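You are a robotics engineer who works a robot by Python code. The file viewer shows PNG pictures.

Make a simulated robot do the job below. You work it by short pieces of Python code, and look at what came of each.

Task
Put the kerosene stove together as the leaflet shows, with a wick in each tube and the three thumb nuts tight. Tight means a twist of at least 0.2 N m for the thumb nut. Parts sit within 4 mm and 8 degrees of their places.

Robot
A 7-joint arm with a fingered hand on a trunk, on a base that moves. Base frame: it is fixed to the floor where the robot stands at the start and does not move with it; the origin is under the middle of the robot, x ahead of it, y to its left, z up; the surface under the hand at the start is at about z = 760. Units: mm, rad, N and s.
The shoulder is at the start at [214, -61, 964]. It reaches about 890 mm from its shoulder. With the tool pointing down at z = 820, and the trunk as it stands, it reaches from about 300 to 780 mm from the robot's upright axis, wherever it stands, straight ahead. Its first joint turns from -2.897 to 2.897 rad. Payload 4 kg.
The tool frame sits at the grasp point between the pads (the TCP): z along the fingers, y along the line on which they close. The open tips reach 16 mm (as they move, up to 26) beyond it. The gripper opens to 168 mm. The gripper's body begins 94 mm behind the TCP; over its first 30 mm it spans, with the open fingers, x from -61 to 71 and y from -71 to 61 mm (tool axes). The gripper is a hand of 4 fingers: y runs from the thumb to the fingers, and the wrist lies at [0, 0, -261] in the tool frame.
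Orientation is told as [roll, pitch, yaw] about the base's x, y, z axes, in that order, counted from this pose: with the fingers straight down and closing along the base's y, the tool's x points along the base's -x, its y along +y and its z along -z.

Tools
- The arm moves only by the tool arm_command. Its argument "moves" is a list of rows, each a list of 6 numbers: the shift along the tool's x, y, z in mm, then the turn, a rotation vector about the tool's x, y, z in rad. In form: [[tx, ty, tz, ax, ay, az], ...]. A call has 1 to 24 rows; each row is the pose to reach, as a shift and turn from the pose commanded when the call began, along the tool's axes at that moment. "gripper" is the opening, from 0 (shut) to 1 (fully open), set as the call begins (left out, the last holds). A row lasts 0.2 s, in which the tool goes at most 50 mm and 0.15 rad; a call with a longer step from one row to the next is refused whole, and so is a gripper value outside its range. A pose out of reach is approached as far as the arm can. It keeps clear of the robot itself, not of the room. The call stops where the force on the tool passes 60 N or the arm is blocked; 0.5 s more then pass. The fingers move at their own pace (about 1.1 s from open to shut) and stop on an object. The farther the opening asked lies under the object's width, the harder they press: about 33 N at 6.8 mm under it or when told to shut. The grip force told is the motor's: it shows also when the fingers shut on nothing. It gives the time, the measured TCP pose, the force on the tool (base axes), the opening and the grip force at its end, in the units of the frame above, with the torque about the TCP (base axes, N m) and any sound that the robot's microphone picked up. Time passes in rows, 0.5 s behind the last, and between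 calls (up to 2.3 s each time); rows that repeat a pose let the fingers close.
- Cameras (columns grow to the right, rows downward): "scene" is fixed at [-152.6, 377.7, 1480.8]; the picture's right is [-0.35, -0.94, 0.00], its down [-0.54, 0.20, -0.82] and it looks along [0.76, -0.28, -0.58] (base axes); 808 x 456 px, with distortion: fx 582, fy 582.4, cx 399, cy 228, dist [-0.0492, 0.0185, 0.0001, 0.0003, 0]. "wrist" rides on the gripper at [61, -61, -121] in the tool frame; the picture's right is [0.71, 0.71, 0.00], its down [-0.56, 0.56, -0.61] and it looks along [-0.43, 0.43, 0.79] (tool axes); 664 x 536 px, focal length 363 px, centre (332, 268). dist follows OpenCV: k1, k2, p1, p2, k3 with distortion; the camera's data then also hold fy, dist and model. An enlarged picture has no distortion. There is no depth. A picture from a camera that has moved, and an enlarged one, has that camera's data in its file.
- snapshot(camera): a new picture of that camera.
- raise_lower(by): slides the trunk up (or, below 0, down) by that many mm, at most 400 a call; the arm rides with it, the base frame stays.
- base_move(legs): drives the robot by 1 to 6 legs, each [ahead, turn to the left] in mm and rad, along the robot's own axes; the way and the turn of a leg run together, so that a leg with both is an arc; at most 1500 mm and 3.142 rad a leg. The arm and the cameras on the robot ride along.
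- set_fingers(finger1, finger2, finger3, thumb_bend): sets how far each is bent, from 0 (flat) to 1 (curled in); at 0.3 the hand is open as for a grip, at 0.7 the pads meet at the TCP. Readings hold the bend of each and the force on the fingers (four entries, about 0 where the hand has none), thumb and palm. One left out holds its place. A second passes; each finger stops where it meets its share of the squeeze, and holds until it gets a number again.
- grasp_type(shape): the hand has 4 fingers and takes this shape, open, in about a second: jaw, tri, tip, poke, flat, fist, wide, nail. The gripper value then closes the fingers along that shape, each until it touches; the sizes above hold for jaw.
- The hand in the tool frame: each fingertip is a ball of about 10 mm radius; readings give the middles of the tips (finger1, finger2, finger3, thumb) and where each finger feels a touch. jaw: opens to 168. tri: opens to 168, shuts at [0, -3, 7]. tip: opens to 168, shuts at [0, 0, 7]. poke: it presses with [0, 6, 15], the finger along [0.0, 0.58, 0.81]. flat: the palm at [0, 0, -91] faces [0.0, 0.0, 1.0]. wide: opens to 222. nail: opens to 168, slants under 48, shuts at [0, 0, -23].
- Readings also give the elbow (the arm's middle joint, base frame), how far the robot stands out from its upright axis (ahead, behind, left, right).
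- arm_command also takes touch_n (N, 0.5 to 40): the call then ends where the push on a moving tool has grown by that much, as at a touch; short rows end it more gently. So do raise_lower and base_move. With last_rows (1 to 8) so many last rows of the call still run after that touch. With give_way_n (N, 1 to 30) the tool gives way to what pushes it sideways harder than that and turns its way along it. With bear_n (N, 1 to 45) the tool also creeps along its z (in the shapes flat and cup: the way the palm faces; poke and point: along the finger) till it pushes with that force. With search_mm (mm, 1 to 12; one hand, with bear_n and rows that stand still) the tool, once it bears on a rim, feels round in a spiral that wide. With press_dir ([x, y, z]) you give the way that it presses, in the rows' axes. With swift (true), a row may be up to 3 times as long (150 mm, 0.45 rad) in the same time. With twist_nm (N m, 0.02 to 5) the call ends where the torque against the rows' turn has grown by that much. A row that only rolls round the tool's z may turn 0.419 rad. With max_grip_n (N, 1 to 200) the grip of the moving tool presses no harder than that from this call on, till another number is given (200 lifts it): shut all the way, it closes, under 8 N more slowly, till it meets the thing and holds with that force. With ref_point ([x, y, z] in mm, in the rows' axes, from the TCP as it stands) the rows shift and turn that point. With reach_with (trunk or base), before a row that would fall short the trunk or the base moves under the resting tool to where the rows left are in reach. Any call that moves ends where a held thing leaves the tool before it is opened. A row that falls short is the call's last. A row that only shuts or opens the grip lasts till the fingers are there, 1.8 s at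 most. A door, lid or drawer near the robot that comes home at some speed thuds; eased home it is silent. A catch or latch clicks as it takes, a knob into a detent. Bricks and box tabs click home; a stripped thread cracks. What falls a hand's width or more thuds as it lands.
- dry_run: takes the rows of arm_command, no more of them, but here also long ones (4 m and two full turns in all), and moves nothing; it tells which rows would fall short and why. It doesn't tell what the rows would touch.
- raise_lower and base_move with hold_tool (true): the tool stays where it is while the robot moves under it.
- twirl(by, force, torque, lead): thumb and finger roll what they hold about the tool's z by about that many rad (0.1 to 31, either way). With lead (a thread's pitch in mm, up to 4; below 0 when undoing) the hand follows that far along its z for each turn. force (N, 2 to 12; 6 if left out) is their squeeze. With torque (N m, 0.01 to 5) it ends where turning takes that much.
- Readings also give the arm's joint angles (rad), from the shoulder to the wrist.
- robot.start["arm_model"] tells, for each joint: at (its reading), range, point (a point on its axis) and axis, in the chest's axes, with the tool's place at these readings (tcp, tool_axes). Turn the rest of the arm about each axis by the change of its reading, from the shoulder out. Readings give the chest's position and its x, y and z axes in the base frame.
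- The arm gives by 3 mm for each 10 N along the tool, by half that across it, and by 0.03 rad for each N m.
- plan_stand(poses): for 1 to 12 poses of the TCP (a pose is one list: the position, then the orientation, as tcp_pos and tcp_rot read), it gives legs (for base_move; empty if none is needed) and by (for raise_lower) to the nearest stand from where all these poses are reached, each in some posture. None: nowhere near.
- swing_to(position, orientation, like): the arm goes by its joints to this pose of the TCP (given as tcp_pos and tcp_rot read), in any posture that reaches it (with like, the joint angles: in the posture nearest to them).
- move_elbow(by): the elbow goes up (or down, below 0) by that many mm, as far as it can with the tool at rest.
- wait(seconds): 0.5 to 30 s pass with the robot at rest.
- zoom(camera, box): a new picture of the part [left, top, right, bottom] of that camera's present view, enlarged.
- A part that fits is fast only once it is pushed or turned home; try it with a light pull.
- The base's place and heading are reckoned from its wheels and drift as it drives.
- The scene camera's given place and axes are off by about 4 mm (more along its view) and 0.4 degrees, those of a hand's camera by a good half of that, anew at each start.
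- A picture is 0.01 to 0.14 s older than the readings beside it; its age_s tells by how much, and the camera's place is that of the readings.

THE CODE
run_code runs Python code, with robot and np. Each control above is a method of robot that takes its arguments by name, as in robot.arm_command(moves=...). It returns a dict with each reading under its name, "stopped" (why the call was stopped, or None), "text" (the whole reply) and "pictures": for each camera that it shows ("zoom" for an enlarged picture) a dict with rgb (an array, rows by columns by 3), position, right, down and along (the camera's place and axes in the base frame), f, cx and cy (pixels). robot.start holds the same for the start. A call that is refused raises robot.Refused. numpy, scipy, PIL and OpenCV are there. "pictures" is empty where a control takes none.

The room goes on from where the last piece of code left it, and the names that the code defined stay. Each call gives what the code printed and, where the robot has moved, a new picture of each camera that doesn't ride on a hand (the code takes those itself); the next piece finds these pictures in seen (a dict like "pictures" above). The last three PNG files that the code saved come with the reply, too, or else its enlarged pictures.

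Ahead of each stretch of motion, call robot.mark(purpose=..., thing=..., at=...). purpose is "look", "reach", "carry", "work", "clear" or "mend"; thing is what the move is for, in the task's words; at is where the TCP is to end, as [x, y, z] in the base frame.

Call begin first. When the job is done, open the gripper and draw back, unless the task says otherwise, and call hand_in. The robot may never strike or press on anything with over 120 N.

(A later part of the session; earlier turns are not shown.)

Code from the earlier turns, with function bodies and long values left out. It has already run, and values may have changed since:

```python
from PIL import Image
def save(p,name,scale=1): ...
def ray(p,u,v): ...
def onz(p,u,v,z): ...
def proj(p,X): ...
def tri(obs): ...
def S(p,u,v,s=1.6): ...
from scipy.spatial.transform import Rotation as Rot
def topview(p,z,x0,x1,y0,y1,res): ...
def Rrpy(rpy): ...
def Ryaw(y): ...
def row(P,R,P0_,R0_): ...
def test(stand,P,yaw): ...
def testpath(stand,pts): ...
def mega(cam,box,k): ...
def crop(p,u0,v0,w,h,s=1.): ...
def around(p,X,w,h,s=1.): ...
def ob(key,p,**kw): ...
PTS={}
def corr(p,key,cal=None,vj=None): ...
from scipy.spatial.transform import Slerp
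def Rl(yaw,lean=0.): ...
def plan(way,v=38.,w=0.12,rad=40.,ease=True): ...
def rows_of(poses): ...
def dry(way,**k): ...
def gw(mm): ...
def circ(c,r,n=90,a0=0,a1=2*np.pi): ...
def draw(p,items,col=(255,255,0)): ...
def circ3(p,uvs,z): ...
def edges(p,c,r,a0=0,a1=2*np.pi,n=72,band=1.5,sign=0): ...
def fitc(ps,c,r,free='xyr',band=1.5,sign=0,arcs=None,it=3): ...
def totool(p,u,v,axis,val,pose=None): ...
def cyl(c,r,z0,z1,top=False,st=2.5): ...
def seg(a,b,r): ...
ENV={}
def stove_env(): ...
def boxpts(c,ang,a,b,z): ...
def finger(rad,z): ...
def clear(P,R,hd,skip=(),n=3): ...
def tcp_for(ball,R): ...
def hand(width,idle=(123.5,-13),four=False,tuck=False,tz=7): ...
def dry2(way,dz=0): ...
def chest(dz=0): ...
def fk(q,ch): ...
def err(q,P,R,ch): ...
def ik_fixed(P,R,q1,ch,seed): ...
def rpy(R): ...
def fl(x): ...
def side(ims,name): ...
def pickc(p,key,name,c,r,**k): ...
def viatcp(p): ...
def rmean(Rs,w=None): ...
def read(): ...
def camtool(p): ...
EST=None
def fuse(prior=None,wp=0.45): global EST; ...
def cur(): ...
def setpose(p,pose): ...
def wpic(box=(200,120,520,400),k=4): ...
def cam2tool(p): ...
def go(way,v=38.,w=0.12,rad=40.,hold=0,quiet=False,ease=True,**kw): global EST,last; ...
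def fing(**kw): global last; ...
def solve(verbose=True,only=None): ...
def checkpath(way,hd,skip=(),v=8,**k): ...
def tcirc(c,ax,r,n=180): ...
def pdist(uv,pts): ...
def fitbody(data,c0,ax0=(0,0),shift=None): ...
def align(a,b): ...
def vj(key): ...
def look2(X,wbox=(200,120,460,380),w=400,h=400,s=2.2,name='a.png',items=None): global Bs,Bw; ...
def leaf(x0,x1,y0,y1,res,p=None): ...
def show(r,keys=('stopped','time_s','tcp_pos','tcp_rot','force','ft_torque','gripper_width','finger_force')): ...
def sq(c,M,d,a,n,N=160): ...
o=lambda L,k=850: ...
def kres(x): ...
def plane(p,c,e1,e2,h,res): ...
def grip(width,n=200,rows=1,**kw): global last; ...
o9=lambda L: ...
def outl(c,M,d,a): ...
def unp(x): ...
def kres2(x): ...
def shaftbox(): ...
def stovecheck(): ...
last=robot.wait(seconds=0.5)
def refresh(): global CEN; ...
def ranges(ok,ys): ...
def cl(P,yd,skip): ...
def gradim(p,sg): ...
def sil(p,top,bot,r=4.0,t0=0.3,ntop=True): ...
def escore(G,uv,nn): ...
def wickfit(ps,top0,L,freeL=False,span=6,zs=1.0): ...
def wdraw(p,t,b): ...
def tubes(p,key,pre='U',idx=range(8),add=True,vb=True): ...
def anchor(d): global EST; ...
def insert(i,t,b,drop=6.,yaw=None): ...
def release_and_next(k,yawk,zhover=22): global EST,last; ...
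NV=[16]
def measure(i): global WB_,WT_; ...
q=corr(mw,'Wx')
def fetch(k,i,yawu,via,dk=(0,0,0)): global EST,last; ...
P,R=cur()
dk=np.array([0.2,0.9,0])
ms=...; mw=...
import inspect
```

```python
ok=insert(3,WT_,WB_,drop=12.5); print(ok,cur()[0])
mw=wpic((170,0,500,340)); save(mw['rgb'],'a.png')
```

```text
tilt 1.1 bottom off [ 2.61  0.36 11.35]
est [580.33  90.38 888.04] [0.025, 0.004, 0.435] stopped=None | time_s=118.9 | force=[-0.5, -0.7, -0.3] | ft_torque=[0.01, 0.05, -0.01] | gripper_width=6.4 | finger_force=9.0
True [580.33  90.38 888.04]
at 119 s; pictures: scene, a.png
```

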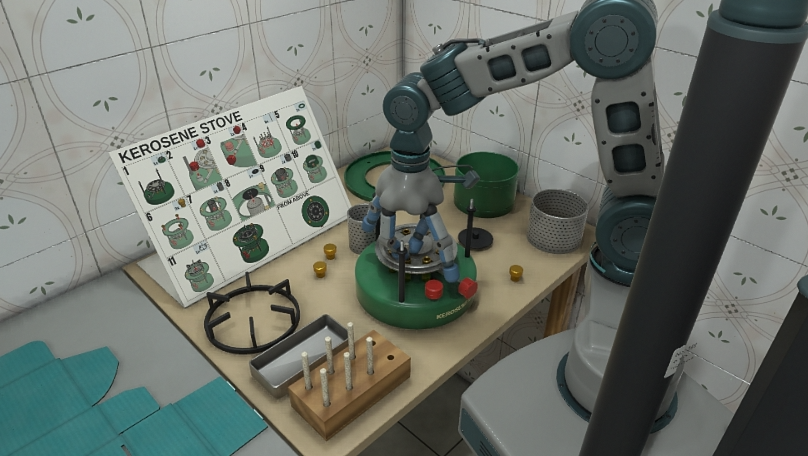

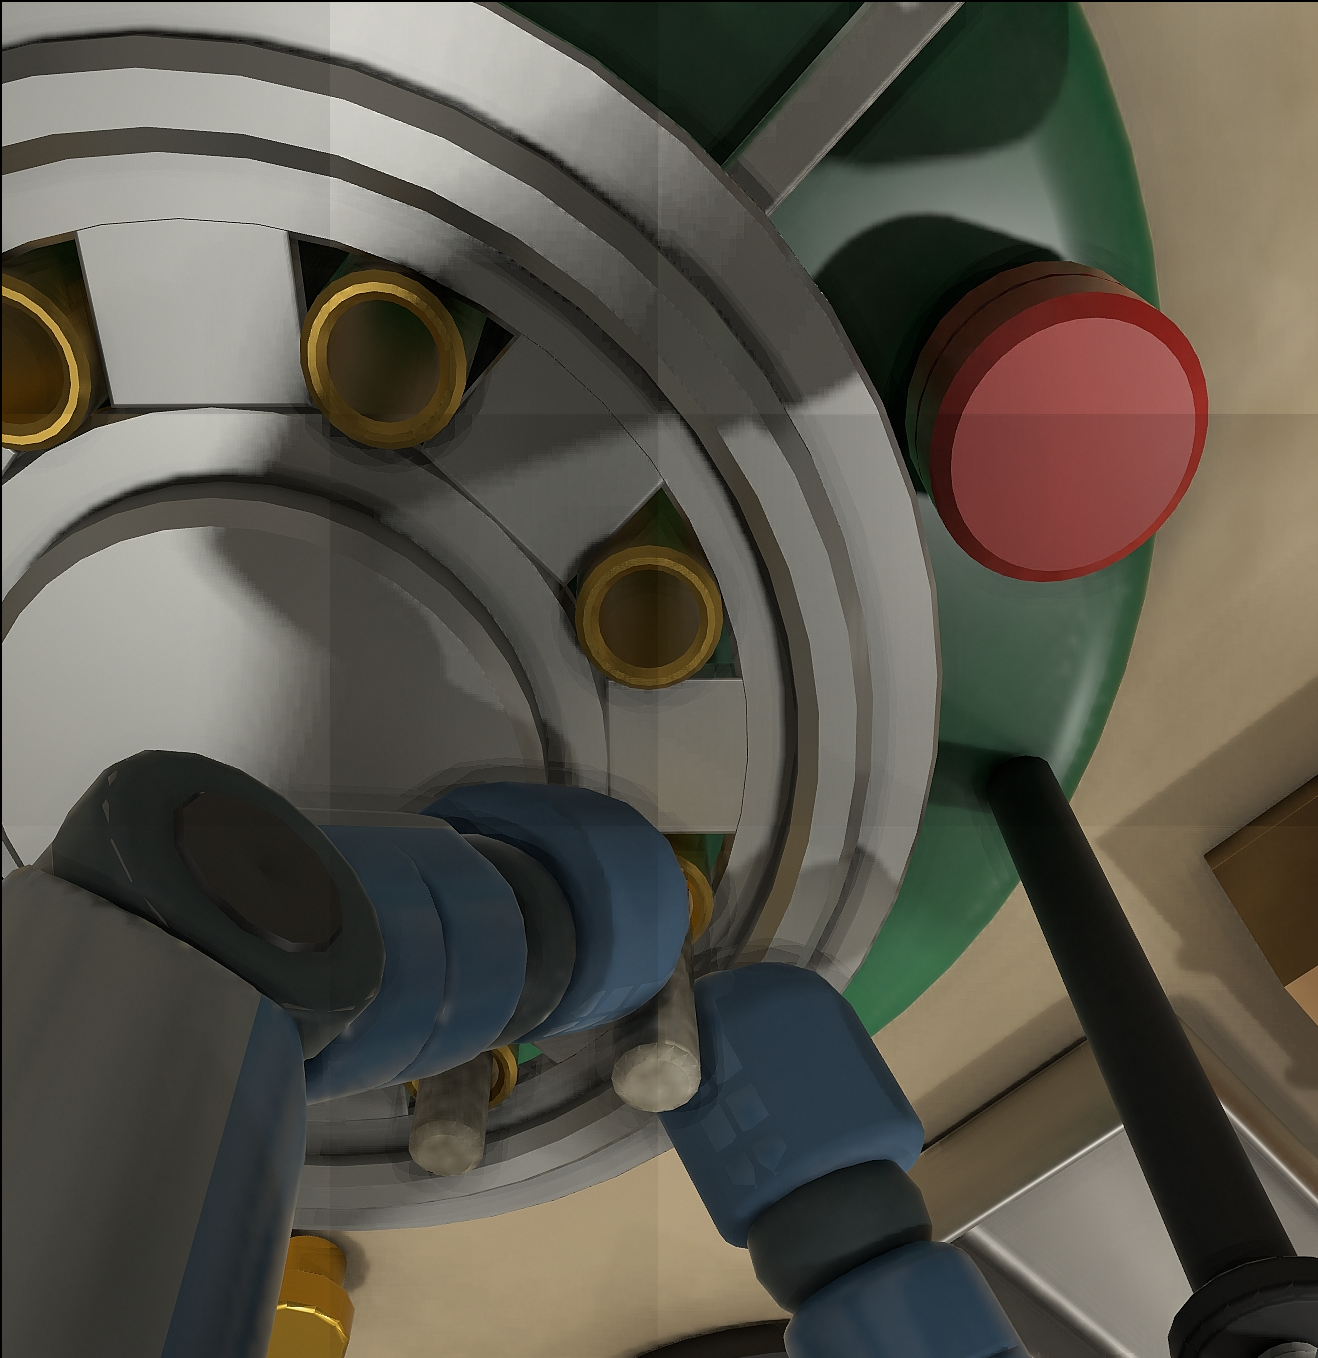

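```python
ENV['W3']=cyl(PTS['U3'],4.4,863,883,True)
hd=hand(12); hd2=hand(8,idle=(98,5))
for k in (1,5,2,6,3,7):
    K=PTS[f'K{k}']
    print(k,[(y,min(clear(K-[0,0,2.5],Ryaw(np.radians(y)),h,skip=(f'K{k}',))[0] for h in (hand(18),hd2))[:2]) for y in (-130,-120,-110,-90,-60,-40,-30,-15,0,10,25)])
for i,y0 in ((6,25),(7,28),(5,-32),(1,-40),(0,-88),(4,-97)):
    U=PTS[f'U{i}']
    print('T',i,[(y,min(clear(np.r_[U[:2],888],Ryaw(np.radians(y)),h,skip=('boss','tubes','rib','plate'))[0] for h in (hand(18),hd2))[:2]) for y in (y0-10,y0-5,y0,y0+5,y0+10)])
```

```text
1 [(-130, (6.7, 'K2')), (-120, (11.4, 'K2')), (-110, (13.7, 'K7')), (-90, (-10.3, 'K7')), (-60, (-2.0, 'K3')), (-40, (6.8, 'K5')), (-30, (11.5, 'K5')), (-15, (11.8, 'K2')), (0, (5.0, 'K2')), (10, (1.3, 'K2')), (25, (-0.6, 'K2'))]
5 [(-130, (6.6, 'K6')), (-120, (11.3, 'K6')), (-110, (13.6, 'K2')), (-90, (5.1, 'K1')), (-60, (-2.1, 'K7')), (-40, (-9.7, 'K3')), (-30, (0.5, 'K3')), (-15, (11.9, 'K6')), (0, (5.1, 'K6')), (10, (1.4, 'K6')), (25, (-0.6, 'K6'))]
2 [(-130, (5.3, 'K1')), (-120, (10.0, 'K1')), (-110, (14.4, 'K1')), (-90, (6.4, 'K6')), (-60, (0.6, 'K6')), (-40, (6.8, 'K6')), (-30, (11.4, 'K6')), (-15, (12.0, 'K3')), (0, (5.2, 'K3')), (10, (1.4, 'K3')), (25, (-0.7, 'K1'))]
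6 [(-130, (5.5, 'K5')), (-120, (10.1, 'K5')), (-110, (13.7, 'K3')), (-90, (5.1, 'K2')), (-60, (-1.0, 'K2')), (-40, (5.4, 'K2')), (-30, (9.9, 'K2')), (-15, (12.0, 'K7')), (0, (5.2, 'K7')), (10, (1.4, 'K7')), (25, (-0.6, 'K5'))]
3 [(-130, (5.4, 'K2')), (-120, (10.1, 'K2')), (-110, (14.5, 'K2')), (-90, (6.3, 'K7')), (-60, (-3.2, 'K1')), (-40, (-9.9, 'K5')), (-30, (-1.2, 'K5')), (-15, (13.4, 'K2')), (0, (6.5, 'K2')), (10, (2.6, 'K2')), (25, (-0.4, 'K2'))]
7 [(-130, (5.4, 'K6')), (-120, (10.1, 'K6')), (-110, (14.1, 'K3')), (-90, (-9.7, 'K1')), (-60, (-3.3, 'K5')), (-40, (5.3, 'K3')), (-30, (9.8, 'K3')), (-15, (13.3, 'K6')), (0, (6.4, 'K6')), (10, (2.6, 'K6')), (25, (-0.5, 'K6'))]
T 6 [(15, (3.3, 'post2')), (20, (7.1, 'post2')), (25, (11.0, 'post2')), (30, (13.4, 'post0')), (35, (4.8, 'post0'))]
T 7 [(18, (31.1, 'post0')), (23, (24.2, 'post0')), (28, (17.3, 'post0')), (33, (10.5, 'post0')), (38, (3.8, 'post0'))]
T 5 [(-42, (13.6, 'post1')), (-37, (21.3, 'post2')), (-32, (26.7, 'post2')), (-27, (27.8, 'post2')), (-22, (23.5, 'post2'))]
T 1 [(-50, (10.9, 'post0')), (-45, (15.2, 'post0')), (-40, (17.2, 'W2')), (-35, (18.4, 'W2')), (-30, (15.0, 'post1'))]
T 0 [(-98, (19.0, 'post2')), (-93, (21.2, 'post0')), (-88, (17.2, 'post0')), (-83, (13.1, 'post0')), (-78, (8.8, 'post0'))]
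T 4 [(-107, (21.4, 'W3')), (-102, (20.2, 'W3')), (-97, (19.0, 'W3')), (-92, (17.8, 'W3')), (-87, (11.8, 'post2'))]
at 119 s; pictures: none, as the robot has not moved
```

```python
def segd(a,b,p):
    a,b,p=[np.array(x,float)[:2] for x in (a,b,p)]; t=np.clip((p-a)@(b-a)/((b-a)@(b-a)),0,1); return np.linalg.norm(a+t*(b-a)-p)
def viachk(k,i,via):
    K=PTS[f'K{k}'];U=PTS[f'U{i}']
    print('post dist',[round(min(segd(K,via,PTS[q]),segd(via,U,PTS[q])),1) for q in ('Q0','Q1','Q2')])
viachk(5,6,(505,80))
ok=release_and_next(5,-12)
mw=wpic((170,100,500,440)); q=corr(mw,'Wx'); K=PTS['K5']
A=around(q,K,600,600,1.0); save(draw(A,[circ(K,4.4,24)]),'a.png')
```

```text
post dist [np.float64(124.4), np.float64(40.0), np.float64(54.5)]
est [448.59 229.66 895.78] [-0.002, -0.004, -0.212] stopped=None | time_s=122.8 | force=[1.1, -0.1, 0.3] | ft_torque=[0.01, -0.01, -0.02] | gripper_width=18.4 | finger_force=0.0
at 123 s; pictures: scene, a.png
```

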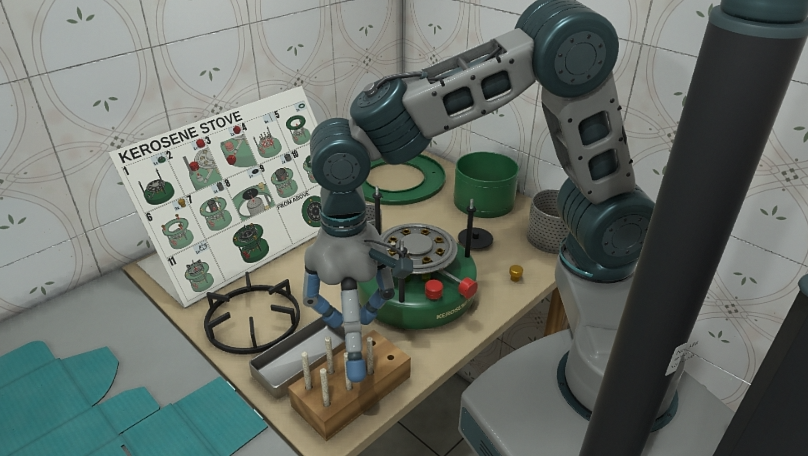

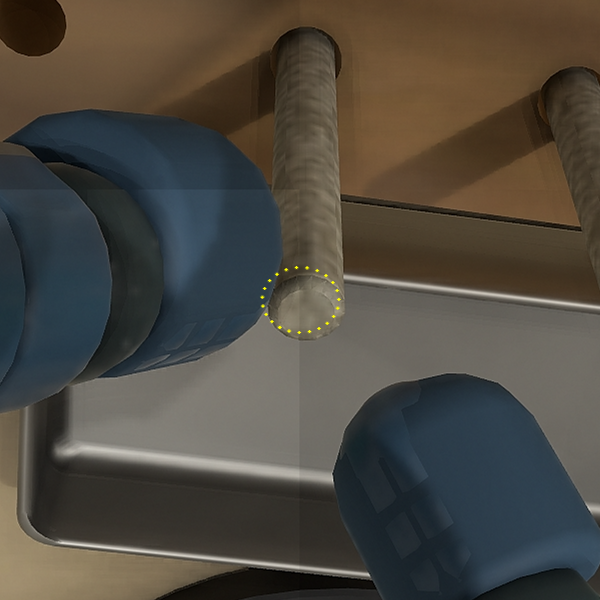

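```python
dk=onz(A,305,307,K[2])-K if len(inspect.signature(onz).parameters)==4 else onz(A,(305,307),K[2])-K
print(dk)
ms=corr(mega('scene',[370,205,480,290],6),'S'); save(ms['rgb'],'a.png')
```

```text
[0.48 1.   0.  ]
at 123 s; pictures: a.png
```

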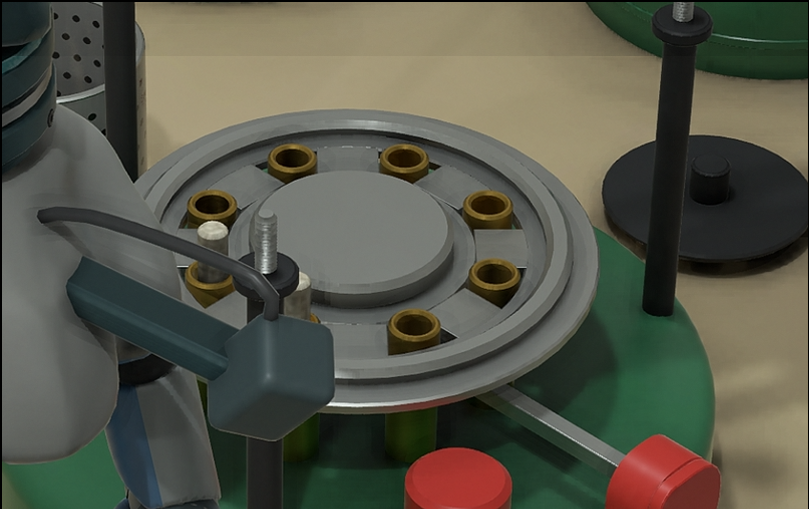

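```python
ok=fetch(5,6,25,(505,80),dk=dk*0.8)
if ok: mw,ms=measure(6)
```

```text
grip 7.0 [0.0, 7.6, 0.0, 0.0, 7.5, 0.1] [None, [0.2, 3.8, 6.3], None, [0.3, -4.1, 6.6]]
hover [616.64  16.8  978.09] [0.1, 7.5, 0.1, 0.0, 7.6, 0.0]
4 [-0.72  0.3 ] 0.02; 5 [-0.9   0.27] 0.02; 7 [-1.33 -0.33] 0.02; 
shift [ 0.9  -0.27 -0.  ] top [ -0.53   0.59 121.09] bottom [ 0.16 -1.59 12.12] score -85.9
at 129 s; pictures: scene, a.png
```

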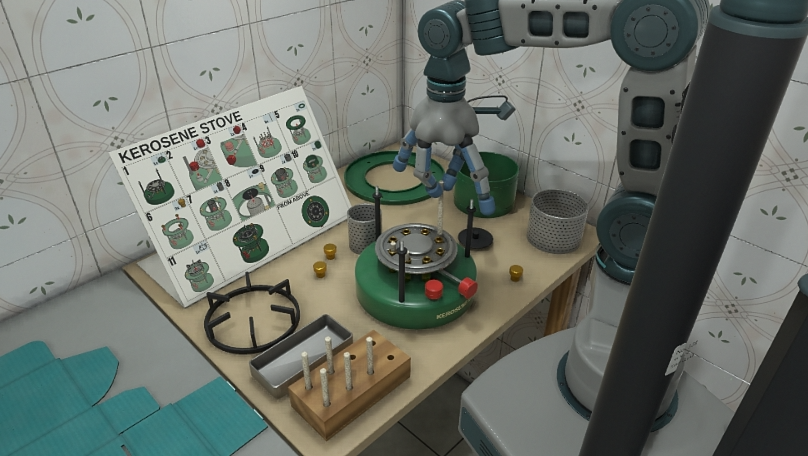

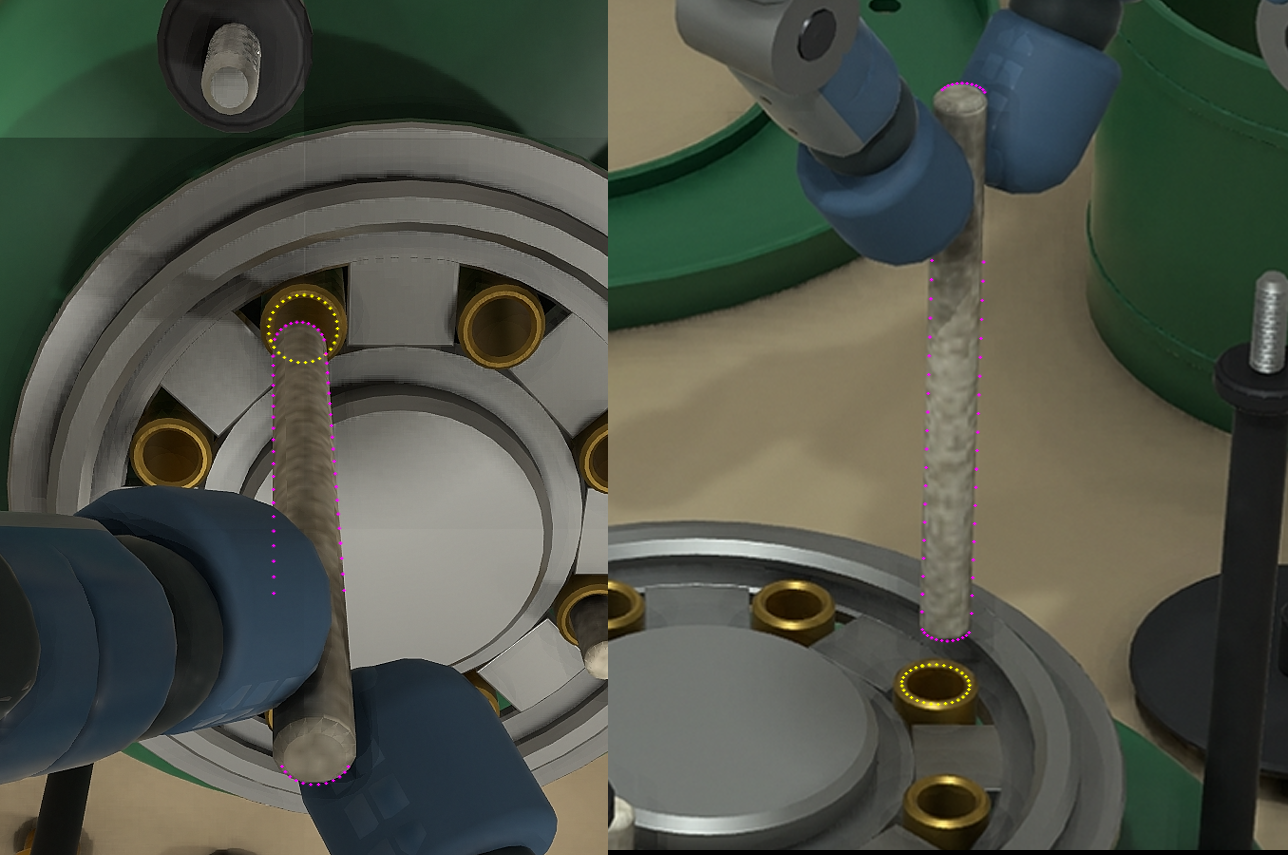

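```python
WP={f'W{NV[0]}':mw}
def ins(i):
    P,_=cur(); drop=887.8+(WT_[2]-P[2])-(PTS[f'U{i}'][2]+19)
    ok=insert(i,WT_,WB_,drop=drop)
    if ok: ENV[f'W{i}']=cyl(PTS[f'U{i}'],4.4,863,883,True)
    return ok
def hoverpic(k):
    global A,K
    mw=wpic((200,130,470,400)); q=corr(mw,'Wx'); K=PTS[f'K{k}']
    A=around(q,K,600,600,1.0); save(draw(A,[circ(K,4.4,24)]),'a.png')
viachk(1,7,(505,75))
if ins(6):
    if release_and_next(1,-12): hoverpic(1)
```

```text
post dist [np.float64(92.2), np.float64(48.2), np.float64(77.6)]
tilt 1.2 bottom off [ 0.16 -1.59 12.12]
est [618.06  16.54 887.71] [0.024, -0.0, 0.437] stopped=None | time_s=132.2 | force=[-0.6, -1.0, -0.5] | ft_torque=[0.0, 0.01, -0.01] | gripper_width=6.9 | finger_force=8.8
est [409.86 212.62 895.89] [0.0, -0.004, -0.204] stopped=None | time_s=136.5 | force=[-0.6, 0.3, -0.1] | ft_torque=[-0.01, 0.01, -0.01] | gripper_width=19.2 | finger_force=0.0
at 137 s; pictures: scene, a.png
```

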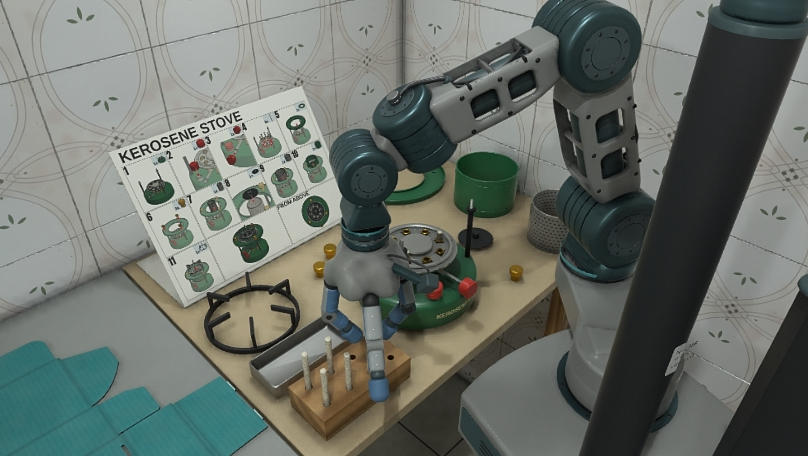

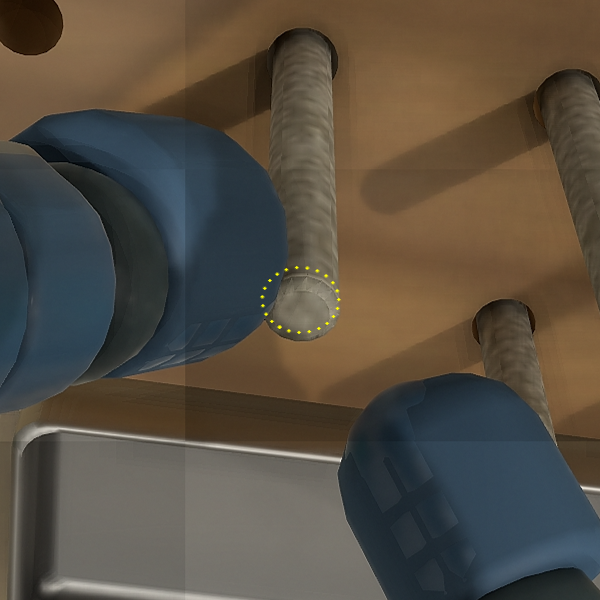

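```python
dk=onz(A,302,308,K[2])-K; print(dk)
ms=corr(mega('scene',[370,205,480,290],6),'S'); save(ms['rgb'],'a.png')
```

```text
[0.78 0.79 0.  ]
at 137 s; pictures: a.png
```

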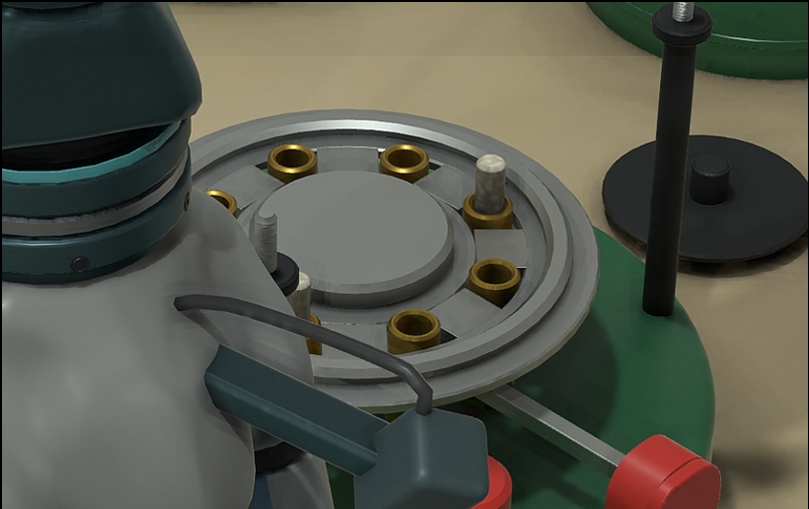

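```python
PTS['U7']=np.array([647.7,31.5,862.3])
ok=fetch(1,7,25,(505,75),dk=dk*0.8)
if ok: mw,ms=measure(7); WP[f'W{NV[0]}']=mw
```

```text
grip 7.3 [0.0, 7.3, 0.1, 0.0, 7.3, 0.0] [None, [-0.6, 4.4, 5.9], None, [0.5, -4.5, 5.6]]
hover [648.09  31.28 977.98] [0.0, 7.7, 0.1, 0.0, 7.6, 0.0]
1 [0.09 0.51] 0.03; 4 [0.19 0.37] 0.02; 5 [-0.01  0.39] 0.02; 
shift [-0.09 -0.39 -0.  ] top [ -0.75   0.09 120.21] bottom [-0.99 -0.24 11.21] score -90.9
at 142 s; pictures: scene, a.png
```

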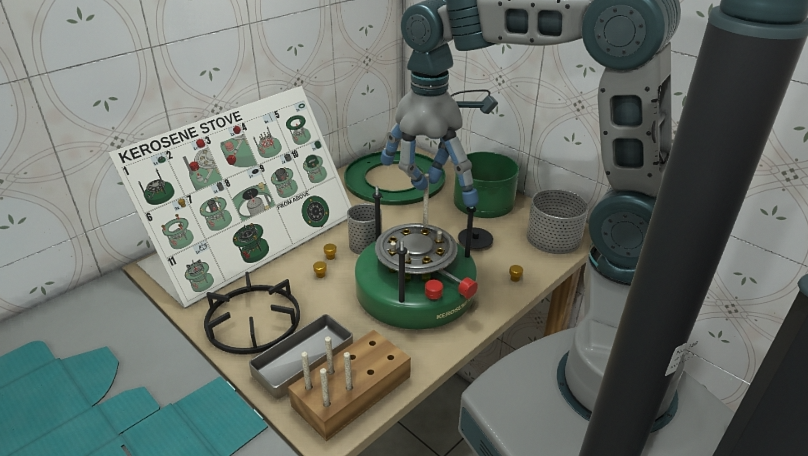

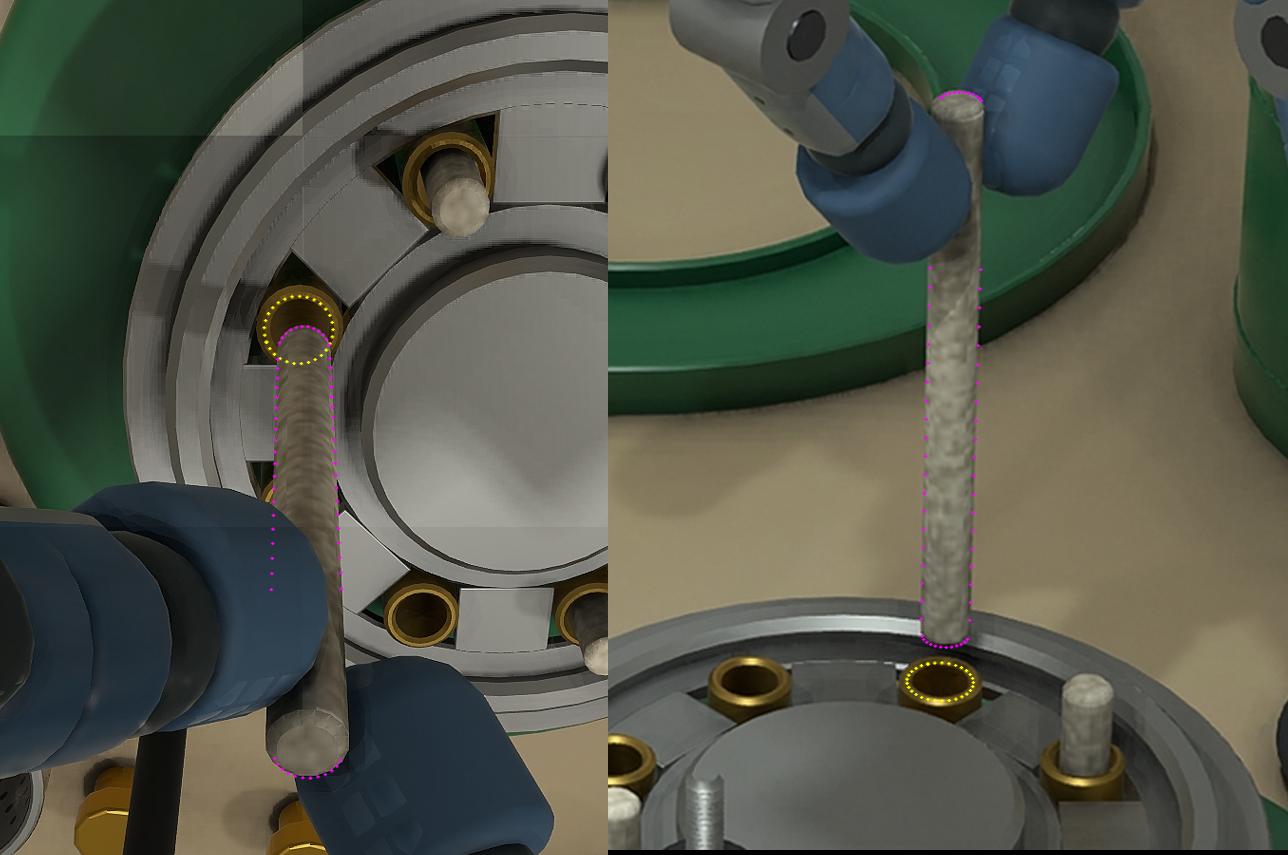

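```python
viachk(6,5,(500,95))
if ins(7):
    if release_and_next(6,-25):
        hoverpic(6); a=Image.open('a.png'); ms=corr(mega('scene',[370,205,480,290],6),'S'); side([np.array(a)[...,:3],ms['rgb']],'a.png')
```

```text
post dist [np.float64(142.8), np.float64(39.7), np.float64(68.9)]
tilt 0.2 bottom off [-0.99 -0.24 11.21]
est [647.7   30.7  887.89] [0.006, -0.002, 0.431] stopped=None | time_s=145.7 | force=[-0.4, -0.3, 0.6] | ft_torque=[-0.05, 0.01, -0.01] | gripper_width=7.4 | finger_force=8.5
est [431.17 268.32 892.47] [-0.007, -0.007, -0.433] stopped=None | time_s=150.2 | force=[-0.1, 0.6, -0.7] | ft_torque=[0.0, 0.0, -0.03] | gripper_width=17.6 | finger_force=0.1
at 150 s; pictures: scene, a.png
```

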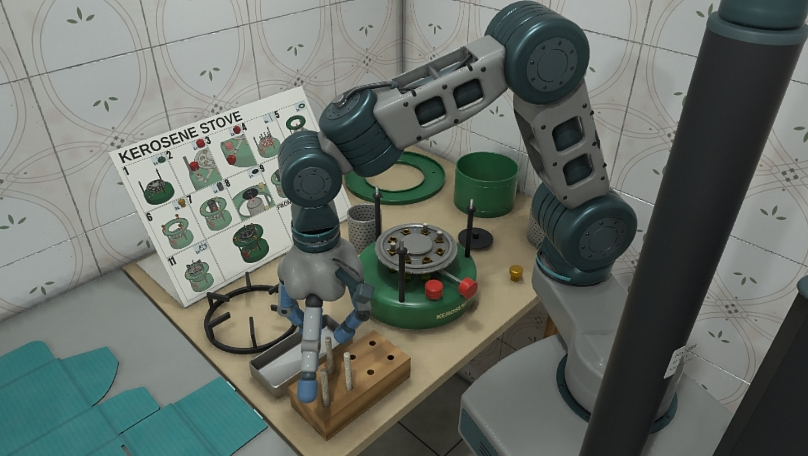

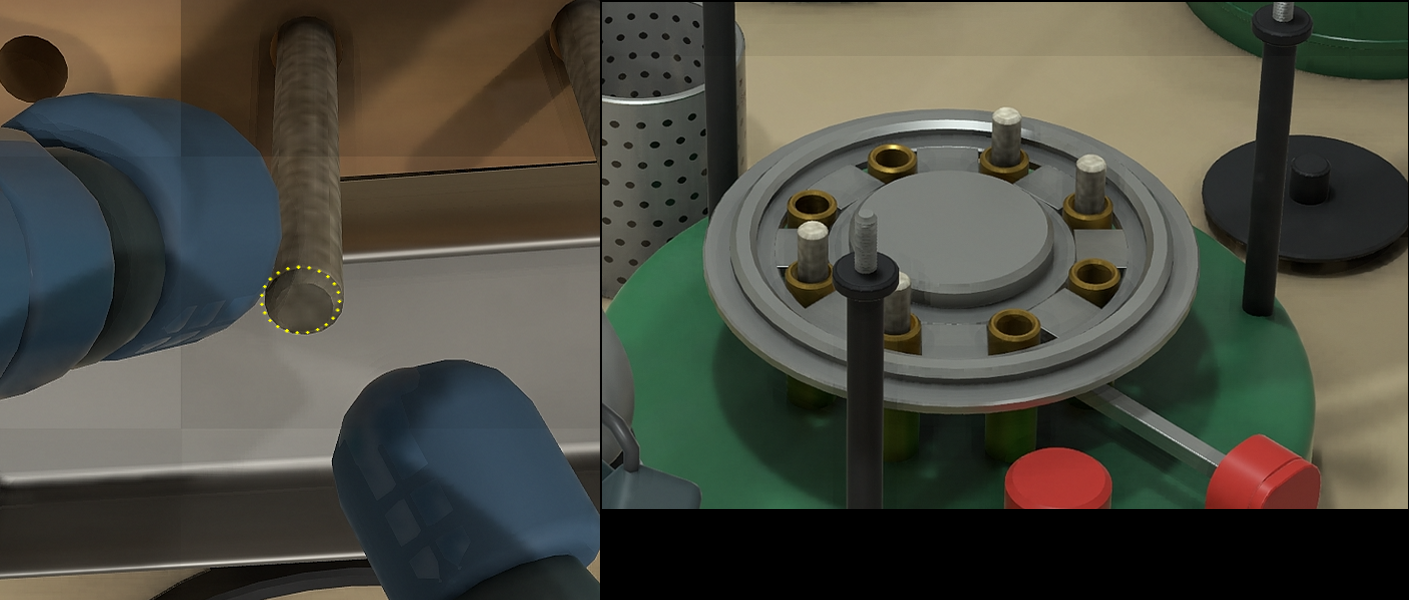

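```python
dk=onz(A,303,301,K[2])-K; print(dk)
ok=fetch(6,5,-30,(500,95),dk=dk*0.8)
if ok: mw,ms=measure(5); WP[f'W{NV[0]}']=mw
```

```text
[0.   0.36 0.  ]
grip 5.8 [0.0, 8.9, 0.1, 0.0, 8.8, 0.0] [None, [0.8, 4.7, 5.9], None, [0.9, -3.5, 6.0]]
hover [584.27  27.48 979.64] [0.0, 8.7, 0.0, 0.1, 8.8, 0.0]
1 [0.53 1.45] 0.03; 4 [0.48 1.32] 0.02; 
shift [-0.5  -1.39 -0.  ] top [  0.61  -0.81 120.58] bottom [-0.54 -0.79 11.59] score -82.7
at 156 s; pictures: scene, a.png
```

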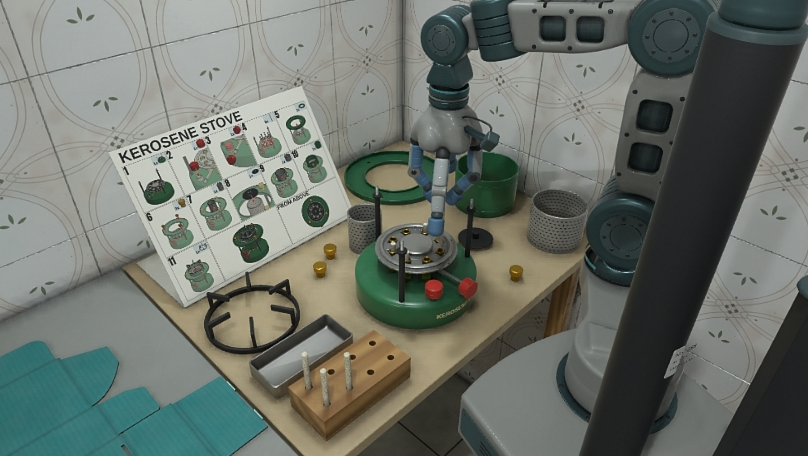

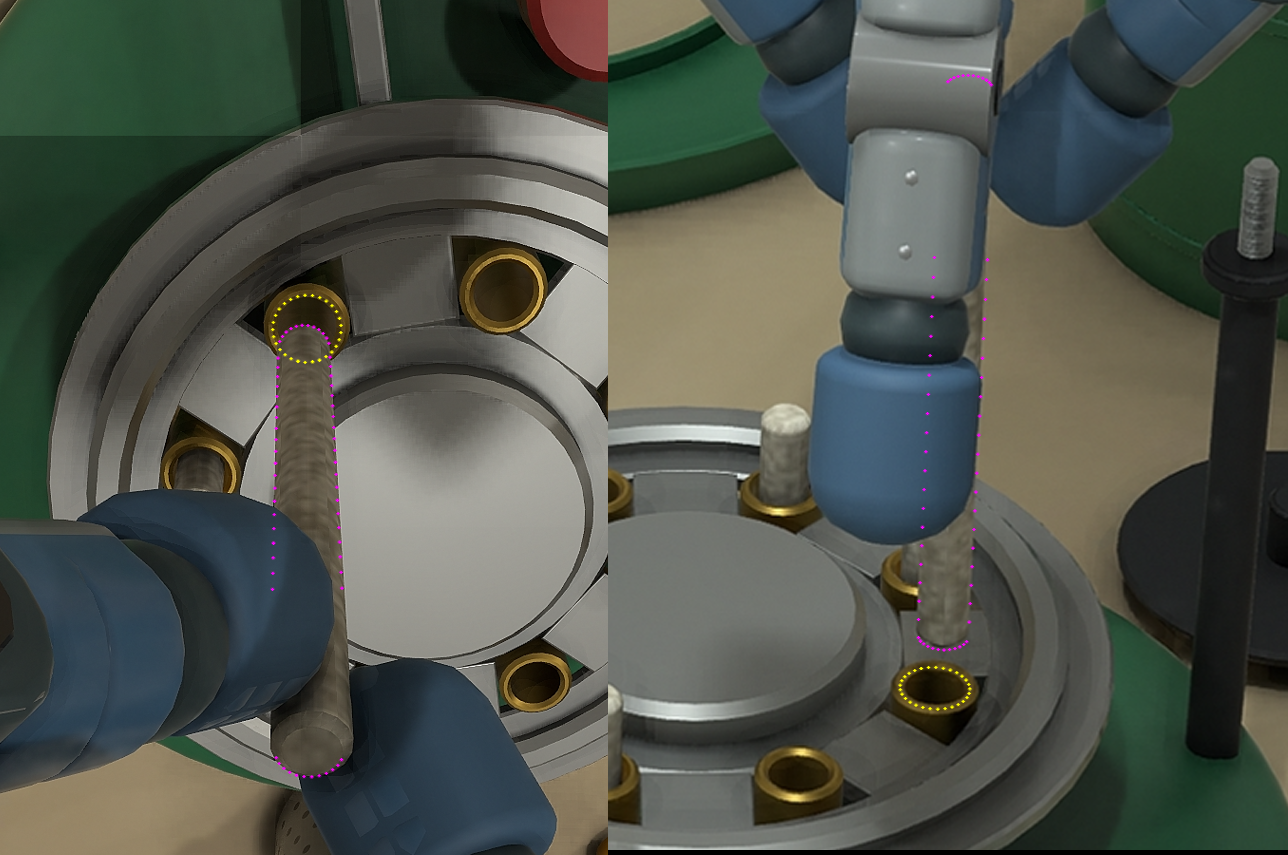

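```python
viachk(2,1,(555,165))
def hp(k):
    hoverpic(k); a=Image.open('a.png'); ms=corr(mega('scene',[370,205,480,290],6),'S'); side([np.array(a)[...,:3],ms['rgb']],'a.png')
if ins(5):
    if release_and_next(2,-33): hp(2)
```

```text
post dist [np.float64(61.1), np.float64(49.4), np.float64(137.4)]
tilt 0.6 bottom off [-0.54 -0.79 11.59]
est [583.53  27.47 888.5 ] [0.009, -0.005, -0.526] stopped=None | time_s=159.8 | force=[0.3, -0.4, -0.8] | ft_torque=[-0.03, -0.02, 0.0] | gripper_width=4.7 | finger_force=9.2
est [393.52 251.34 894.89] [0.004, -0.004, -0.574] stopped=None | time_s=164.2 | force=[0.0, 0.6, 1.0] | ft_torque=[0.01, -0.01, 0.05] | gripper_width=17.6 | finger_force=0.0
at 164 s; pictures: scene, a.png
```

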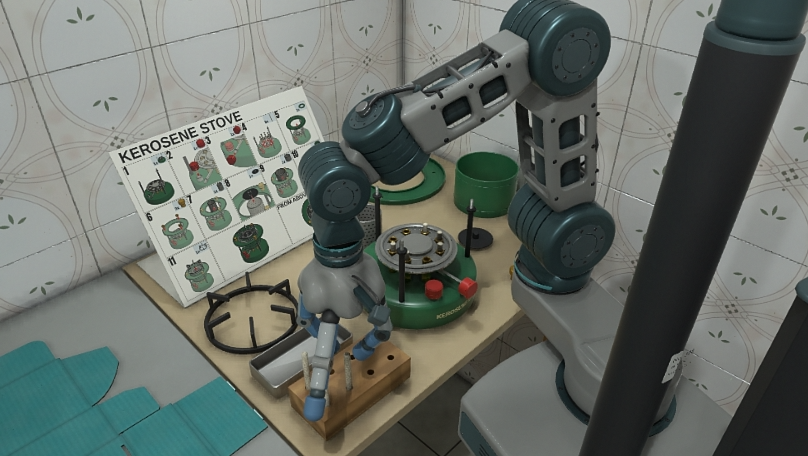

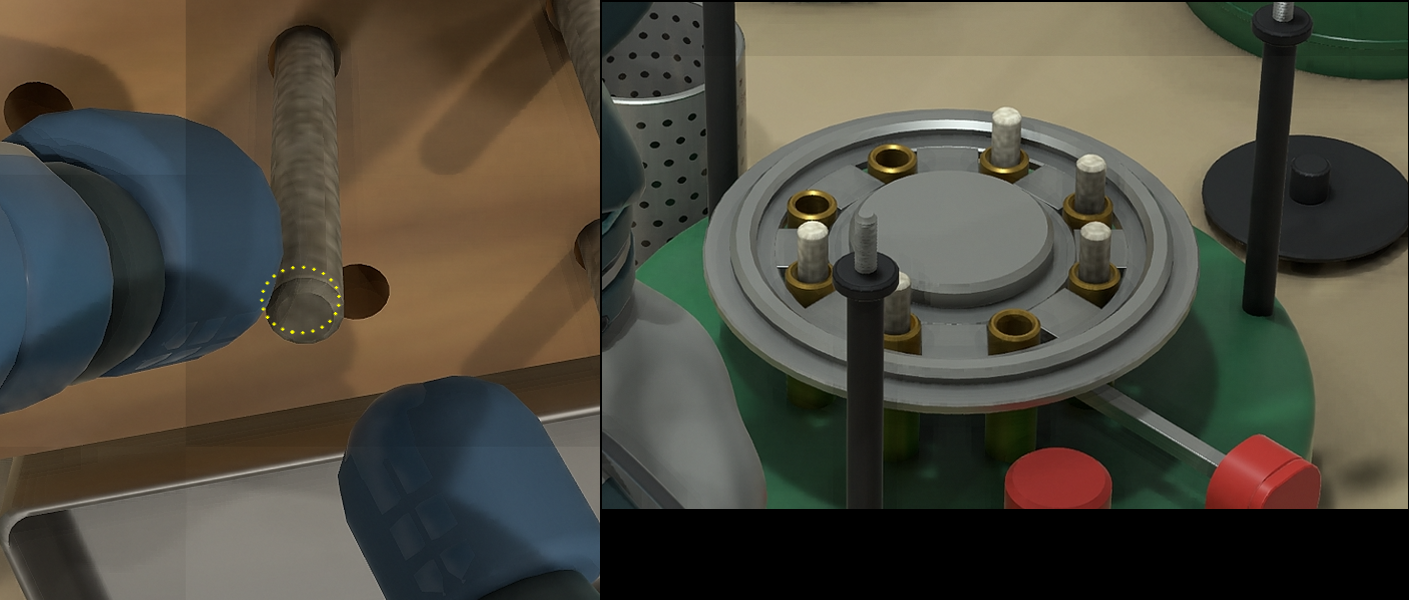

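```python
dk=onz(A,305,310,K[2])-K; print(dk, last['chest'] if 'chest' in last else list(last))
ok=fetch(2,1,-38,(555,165),dk=dk*0.8)
if ok: mw,ms=measure(1); WP[f'W{NV[0]}']=mw
```

```text
[1.19 0.85 0.  ] ['stopped', 'text', 'time_s', 'tcp_pos', 'tcp_rot', 'force', 'ft_torque', 'gripper_width', 'finger_force', 'shape', 'bend', 'finger forces', 'fingertips', 'joint angles', 'elbow', "joints allow a turn about the tool's z of", 'trunk travel left (down, up)', 'robot x, y, heading', 'stands out', 'chest position', 'chest axes', 'pictures']
grip 6.6 [0.0, 7.9, 0.0, 0.0, 7.9, 0.0] [None, [0.0, 3.8, 6.3], None, [-0.1, -5.0, 5.7]]
hover [645.27  94.82 978.07] [0.1, 7.5, 0.0, 0.1, 7.5, 0.0]

shift [0. 0. 0.] top [  0.59   0.25 122.54] bottom [-0.95 -1.31 13.57] score -94.9
at 170 s; pictures: scene, a.png
```

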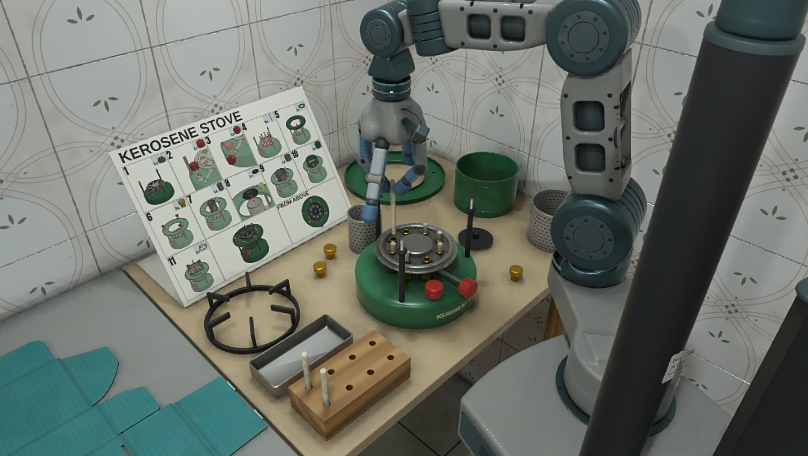

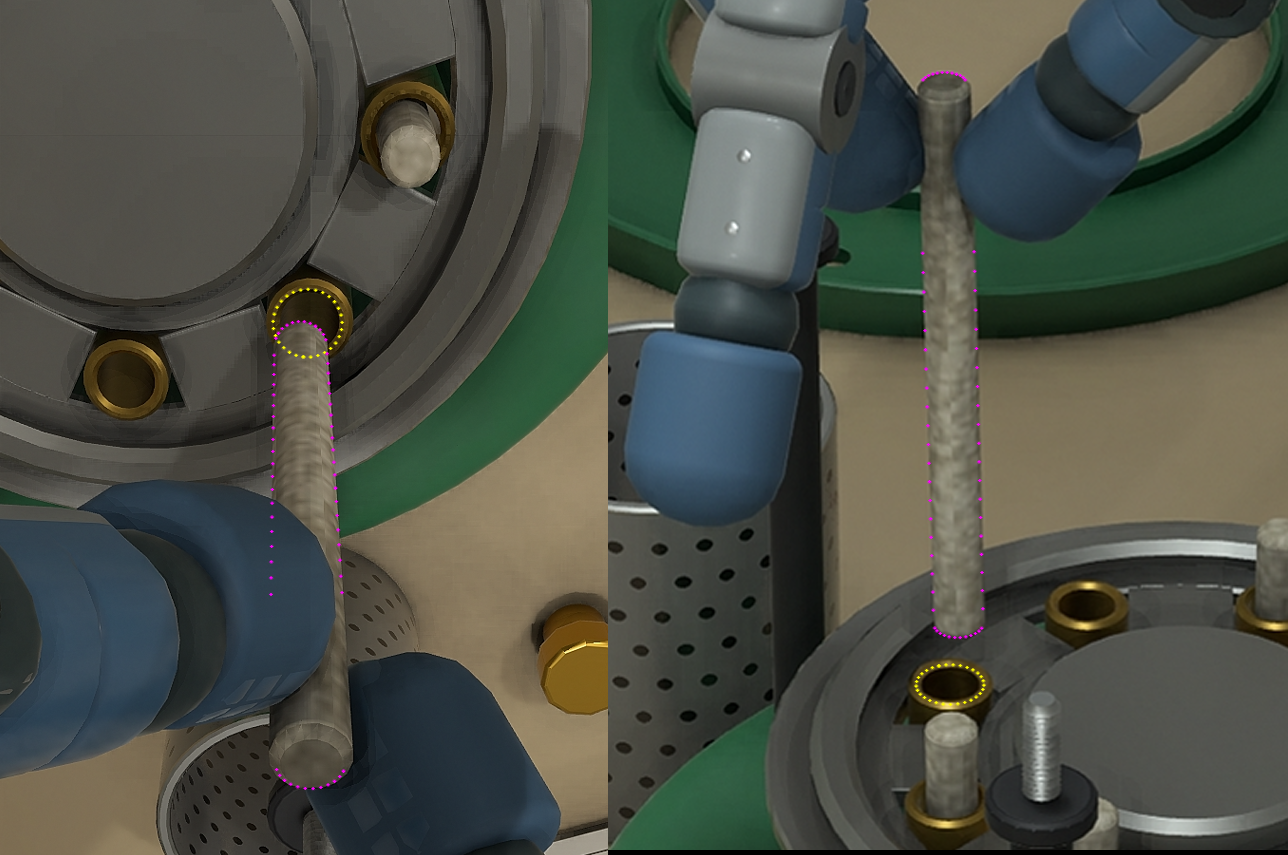

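```python
q=corr(mw,'Wx')
for j in (0,1):
    c=PTS[f'U{j}']
    for r0 in (6.0,7.3):
        for sg in (1,-1):
            try:
                x,e,n=fitc(q,c,r0,band=1.3,sign=sg); print(j,r0,sg,x[:3]-c,x[3],e,n)
            except Exception as ex: print(ex)
A=around(q,(PTS['U0']+PTS['U1'])/2,500,300,2.4); save(draw(A,[circ(PTS['U0'],6,30),circ(PTS['U1'],6,30)]),'a.png')
print(last['trunk travel left (down, up)'],last['chest position'])
```

```text
0 6.0 1 [-0.63  0.39  0.  ] 5.403110772397369 0.11 72
0 6.0 -1 [0.23 0.53 0.  ] 6.572885038253619 0.11 72
0 7.3 1 [-0.   -0.29  0.  ] 7.254170288420883 0.24 72
0 7.3 -1 [-0.58  0.41  0.  ] 7.387374729337844 0.09 72
1 6.0 1 [0.02 0.37 0.  ] 6.060978064779417 0.05 69
1 6.0 -1 [-0.06  0.42  0.  ] 6.742842009687624 0.09 71
1 7.3 1 [ 0.39 -0.16  0.  ] 7.41695027437613 0.23 67
1 7.3 -1 [-0.67  0.28  0.  ] 7.315648808266189 0.13 72
[-507.0, 83.0] [165.9, -85.4, 1022.9]
at 170 s; pictures: a.png
```

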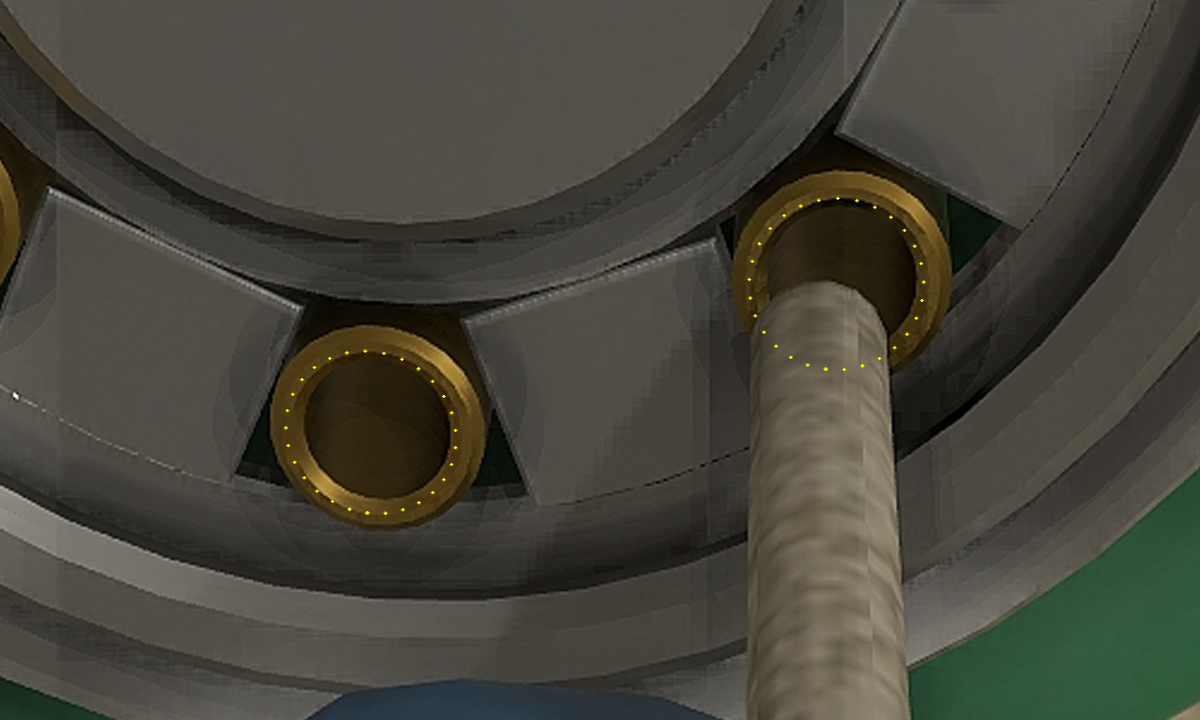

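```python
def remeasure(i,d,mw,ms):
    global WT_,WB_
    anchor(np.array(d)); qw=corr(setpose(dict(mw),cur()),'Wx'); P,R=cur(); U=PTS[f'U{i}']
    WT_,WB_,f=wickfit([qw,ms],P+[0,0,TOFF+0.5],109,zs=1.2); print('top',WT_-U,'bottom',WB_-U,round(f,1))
remeasure(1,[.55,-.45,0],mw,ms)
K=PTS['K3']; print([(y,min(clear(K-[0,0,2.5],Ryaw(np.radians(y)),h,skip=('K3',))[0] for h in (hand(18),hd2))[:2]) for y in (-110,-100,-95,-90)])
viachk(3,0,(555,170))
if ins(1):
    if release_and_next(3,-100): hp(3)
```

```text
top [  1.67  -0.08 121.89] bottom [-0.01 -1.74 12.92] -96.2
[(-110, (15.4, 'K7')), (-100, (10.9, 'K7')), (-95, (8.5, 'K7')), (-90, (6.3, 'K7'))]
post dist [np.float64(60.9), np.float64(51.1), np.float64(113.8)]
tilt 1.2 bottom off [-0.01 -1.74 12.92]
est [643.93  94.57 887.58] [0.02, -0.002, -0.667] stopped=None | time_s=173.7 | force=[0.0, 0.2, -0.7] | ft_torque=[-0.02, 0.01, -0.03] | gripper_width=6.7 | finger_force=8.7
est [375.52 289.32 895.24] [0.004, -0.001, -1.747] stopped=None | time_s=178.6 | force=[-0.2, -0.1, 0.0] | ft_torque=[0.02, -0.02, -0.02] | gripper_width=17.5 | finger_force=0.1
at 179 s; pictures: scene, a.png
```

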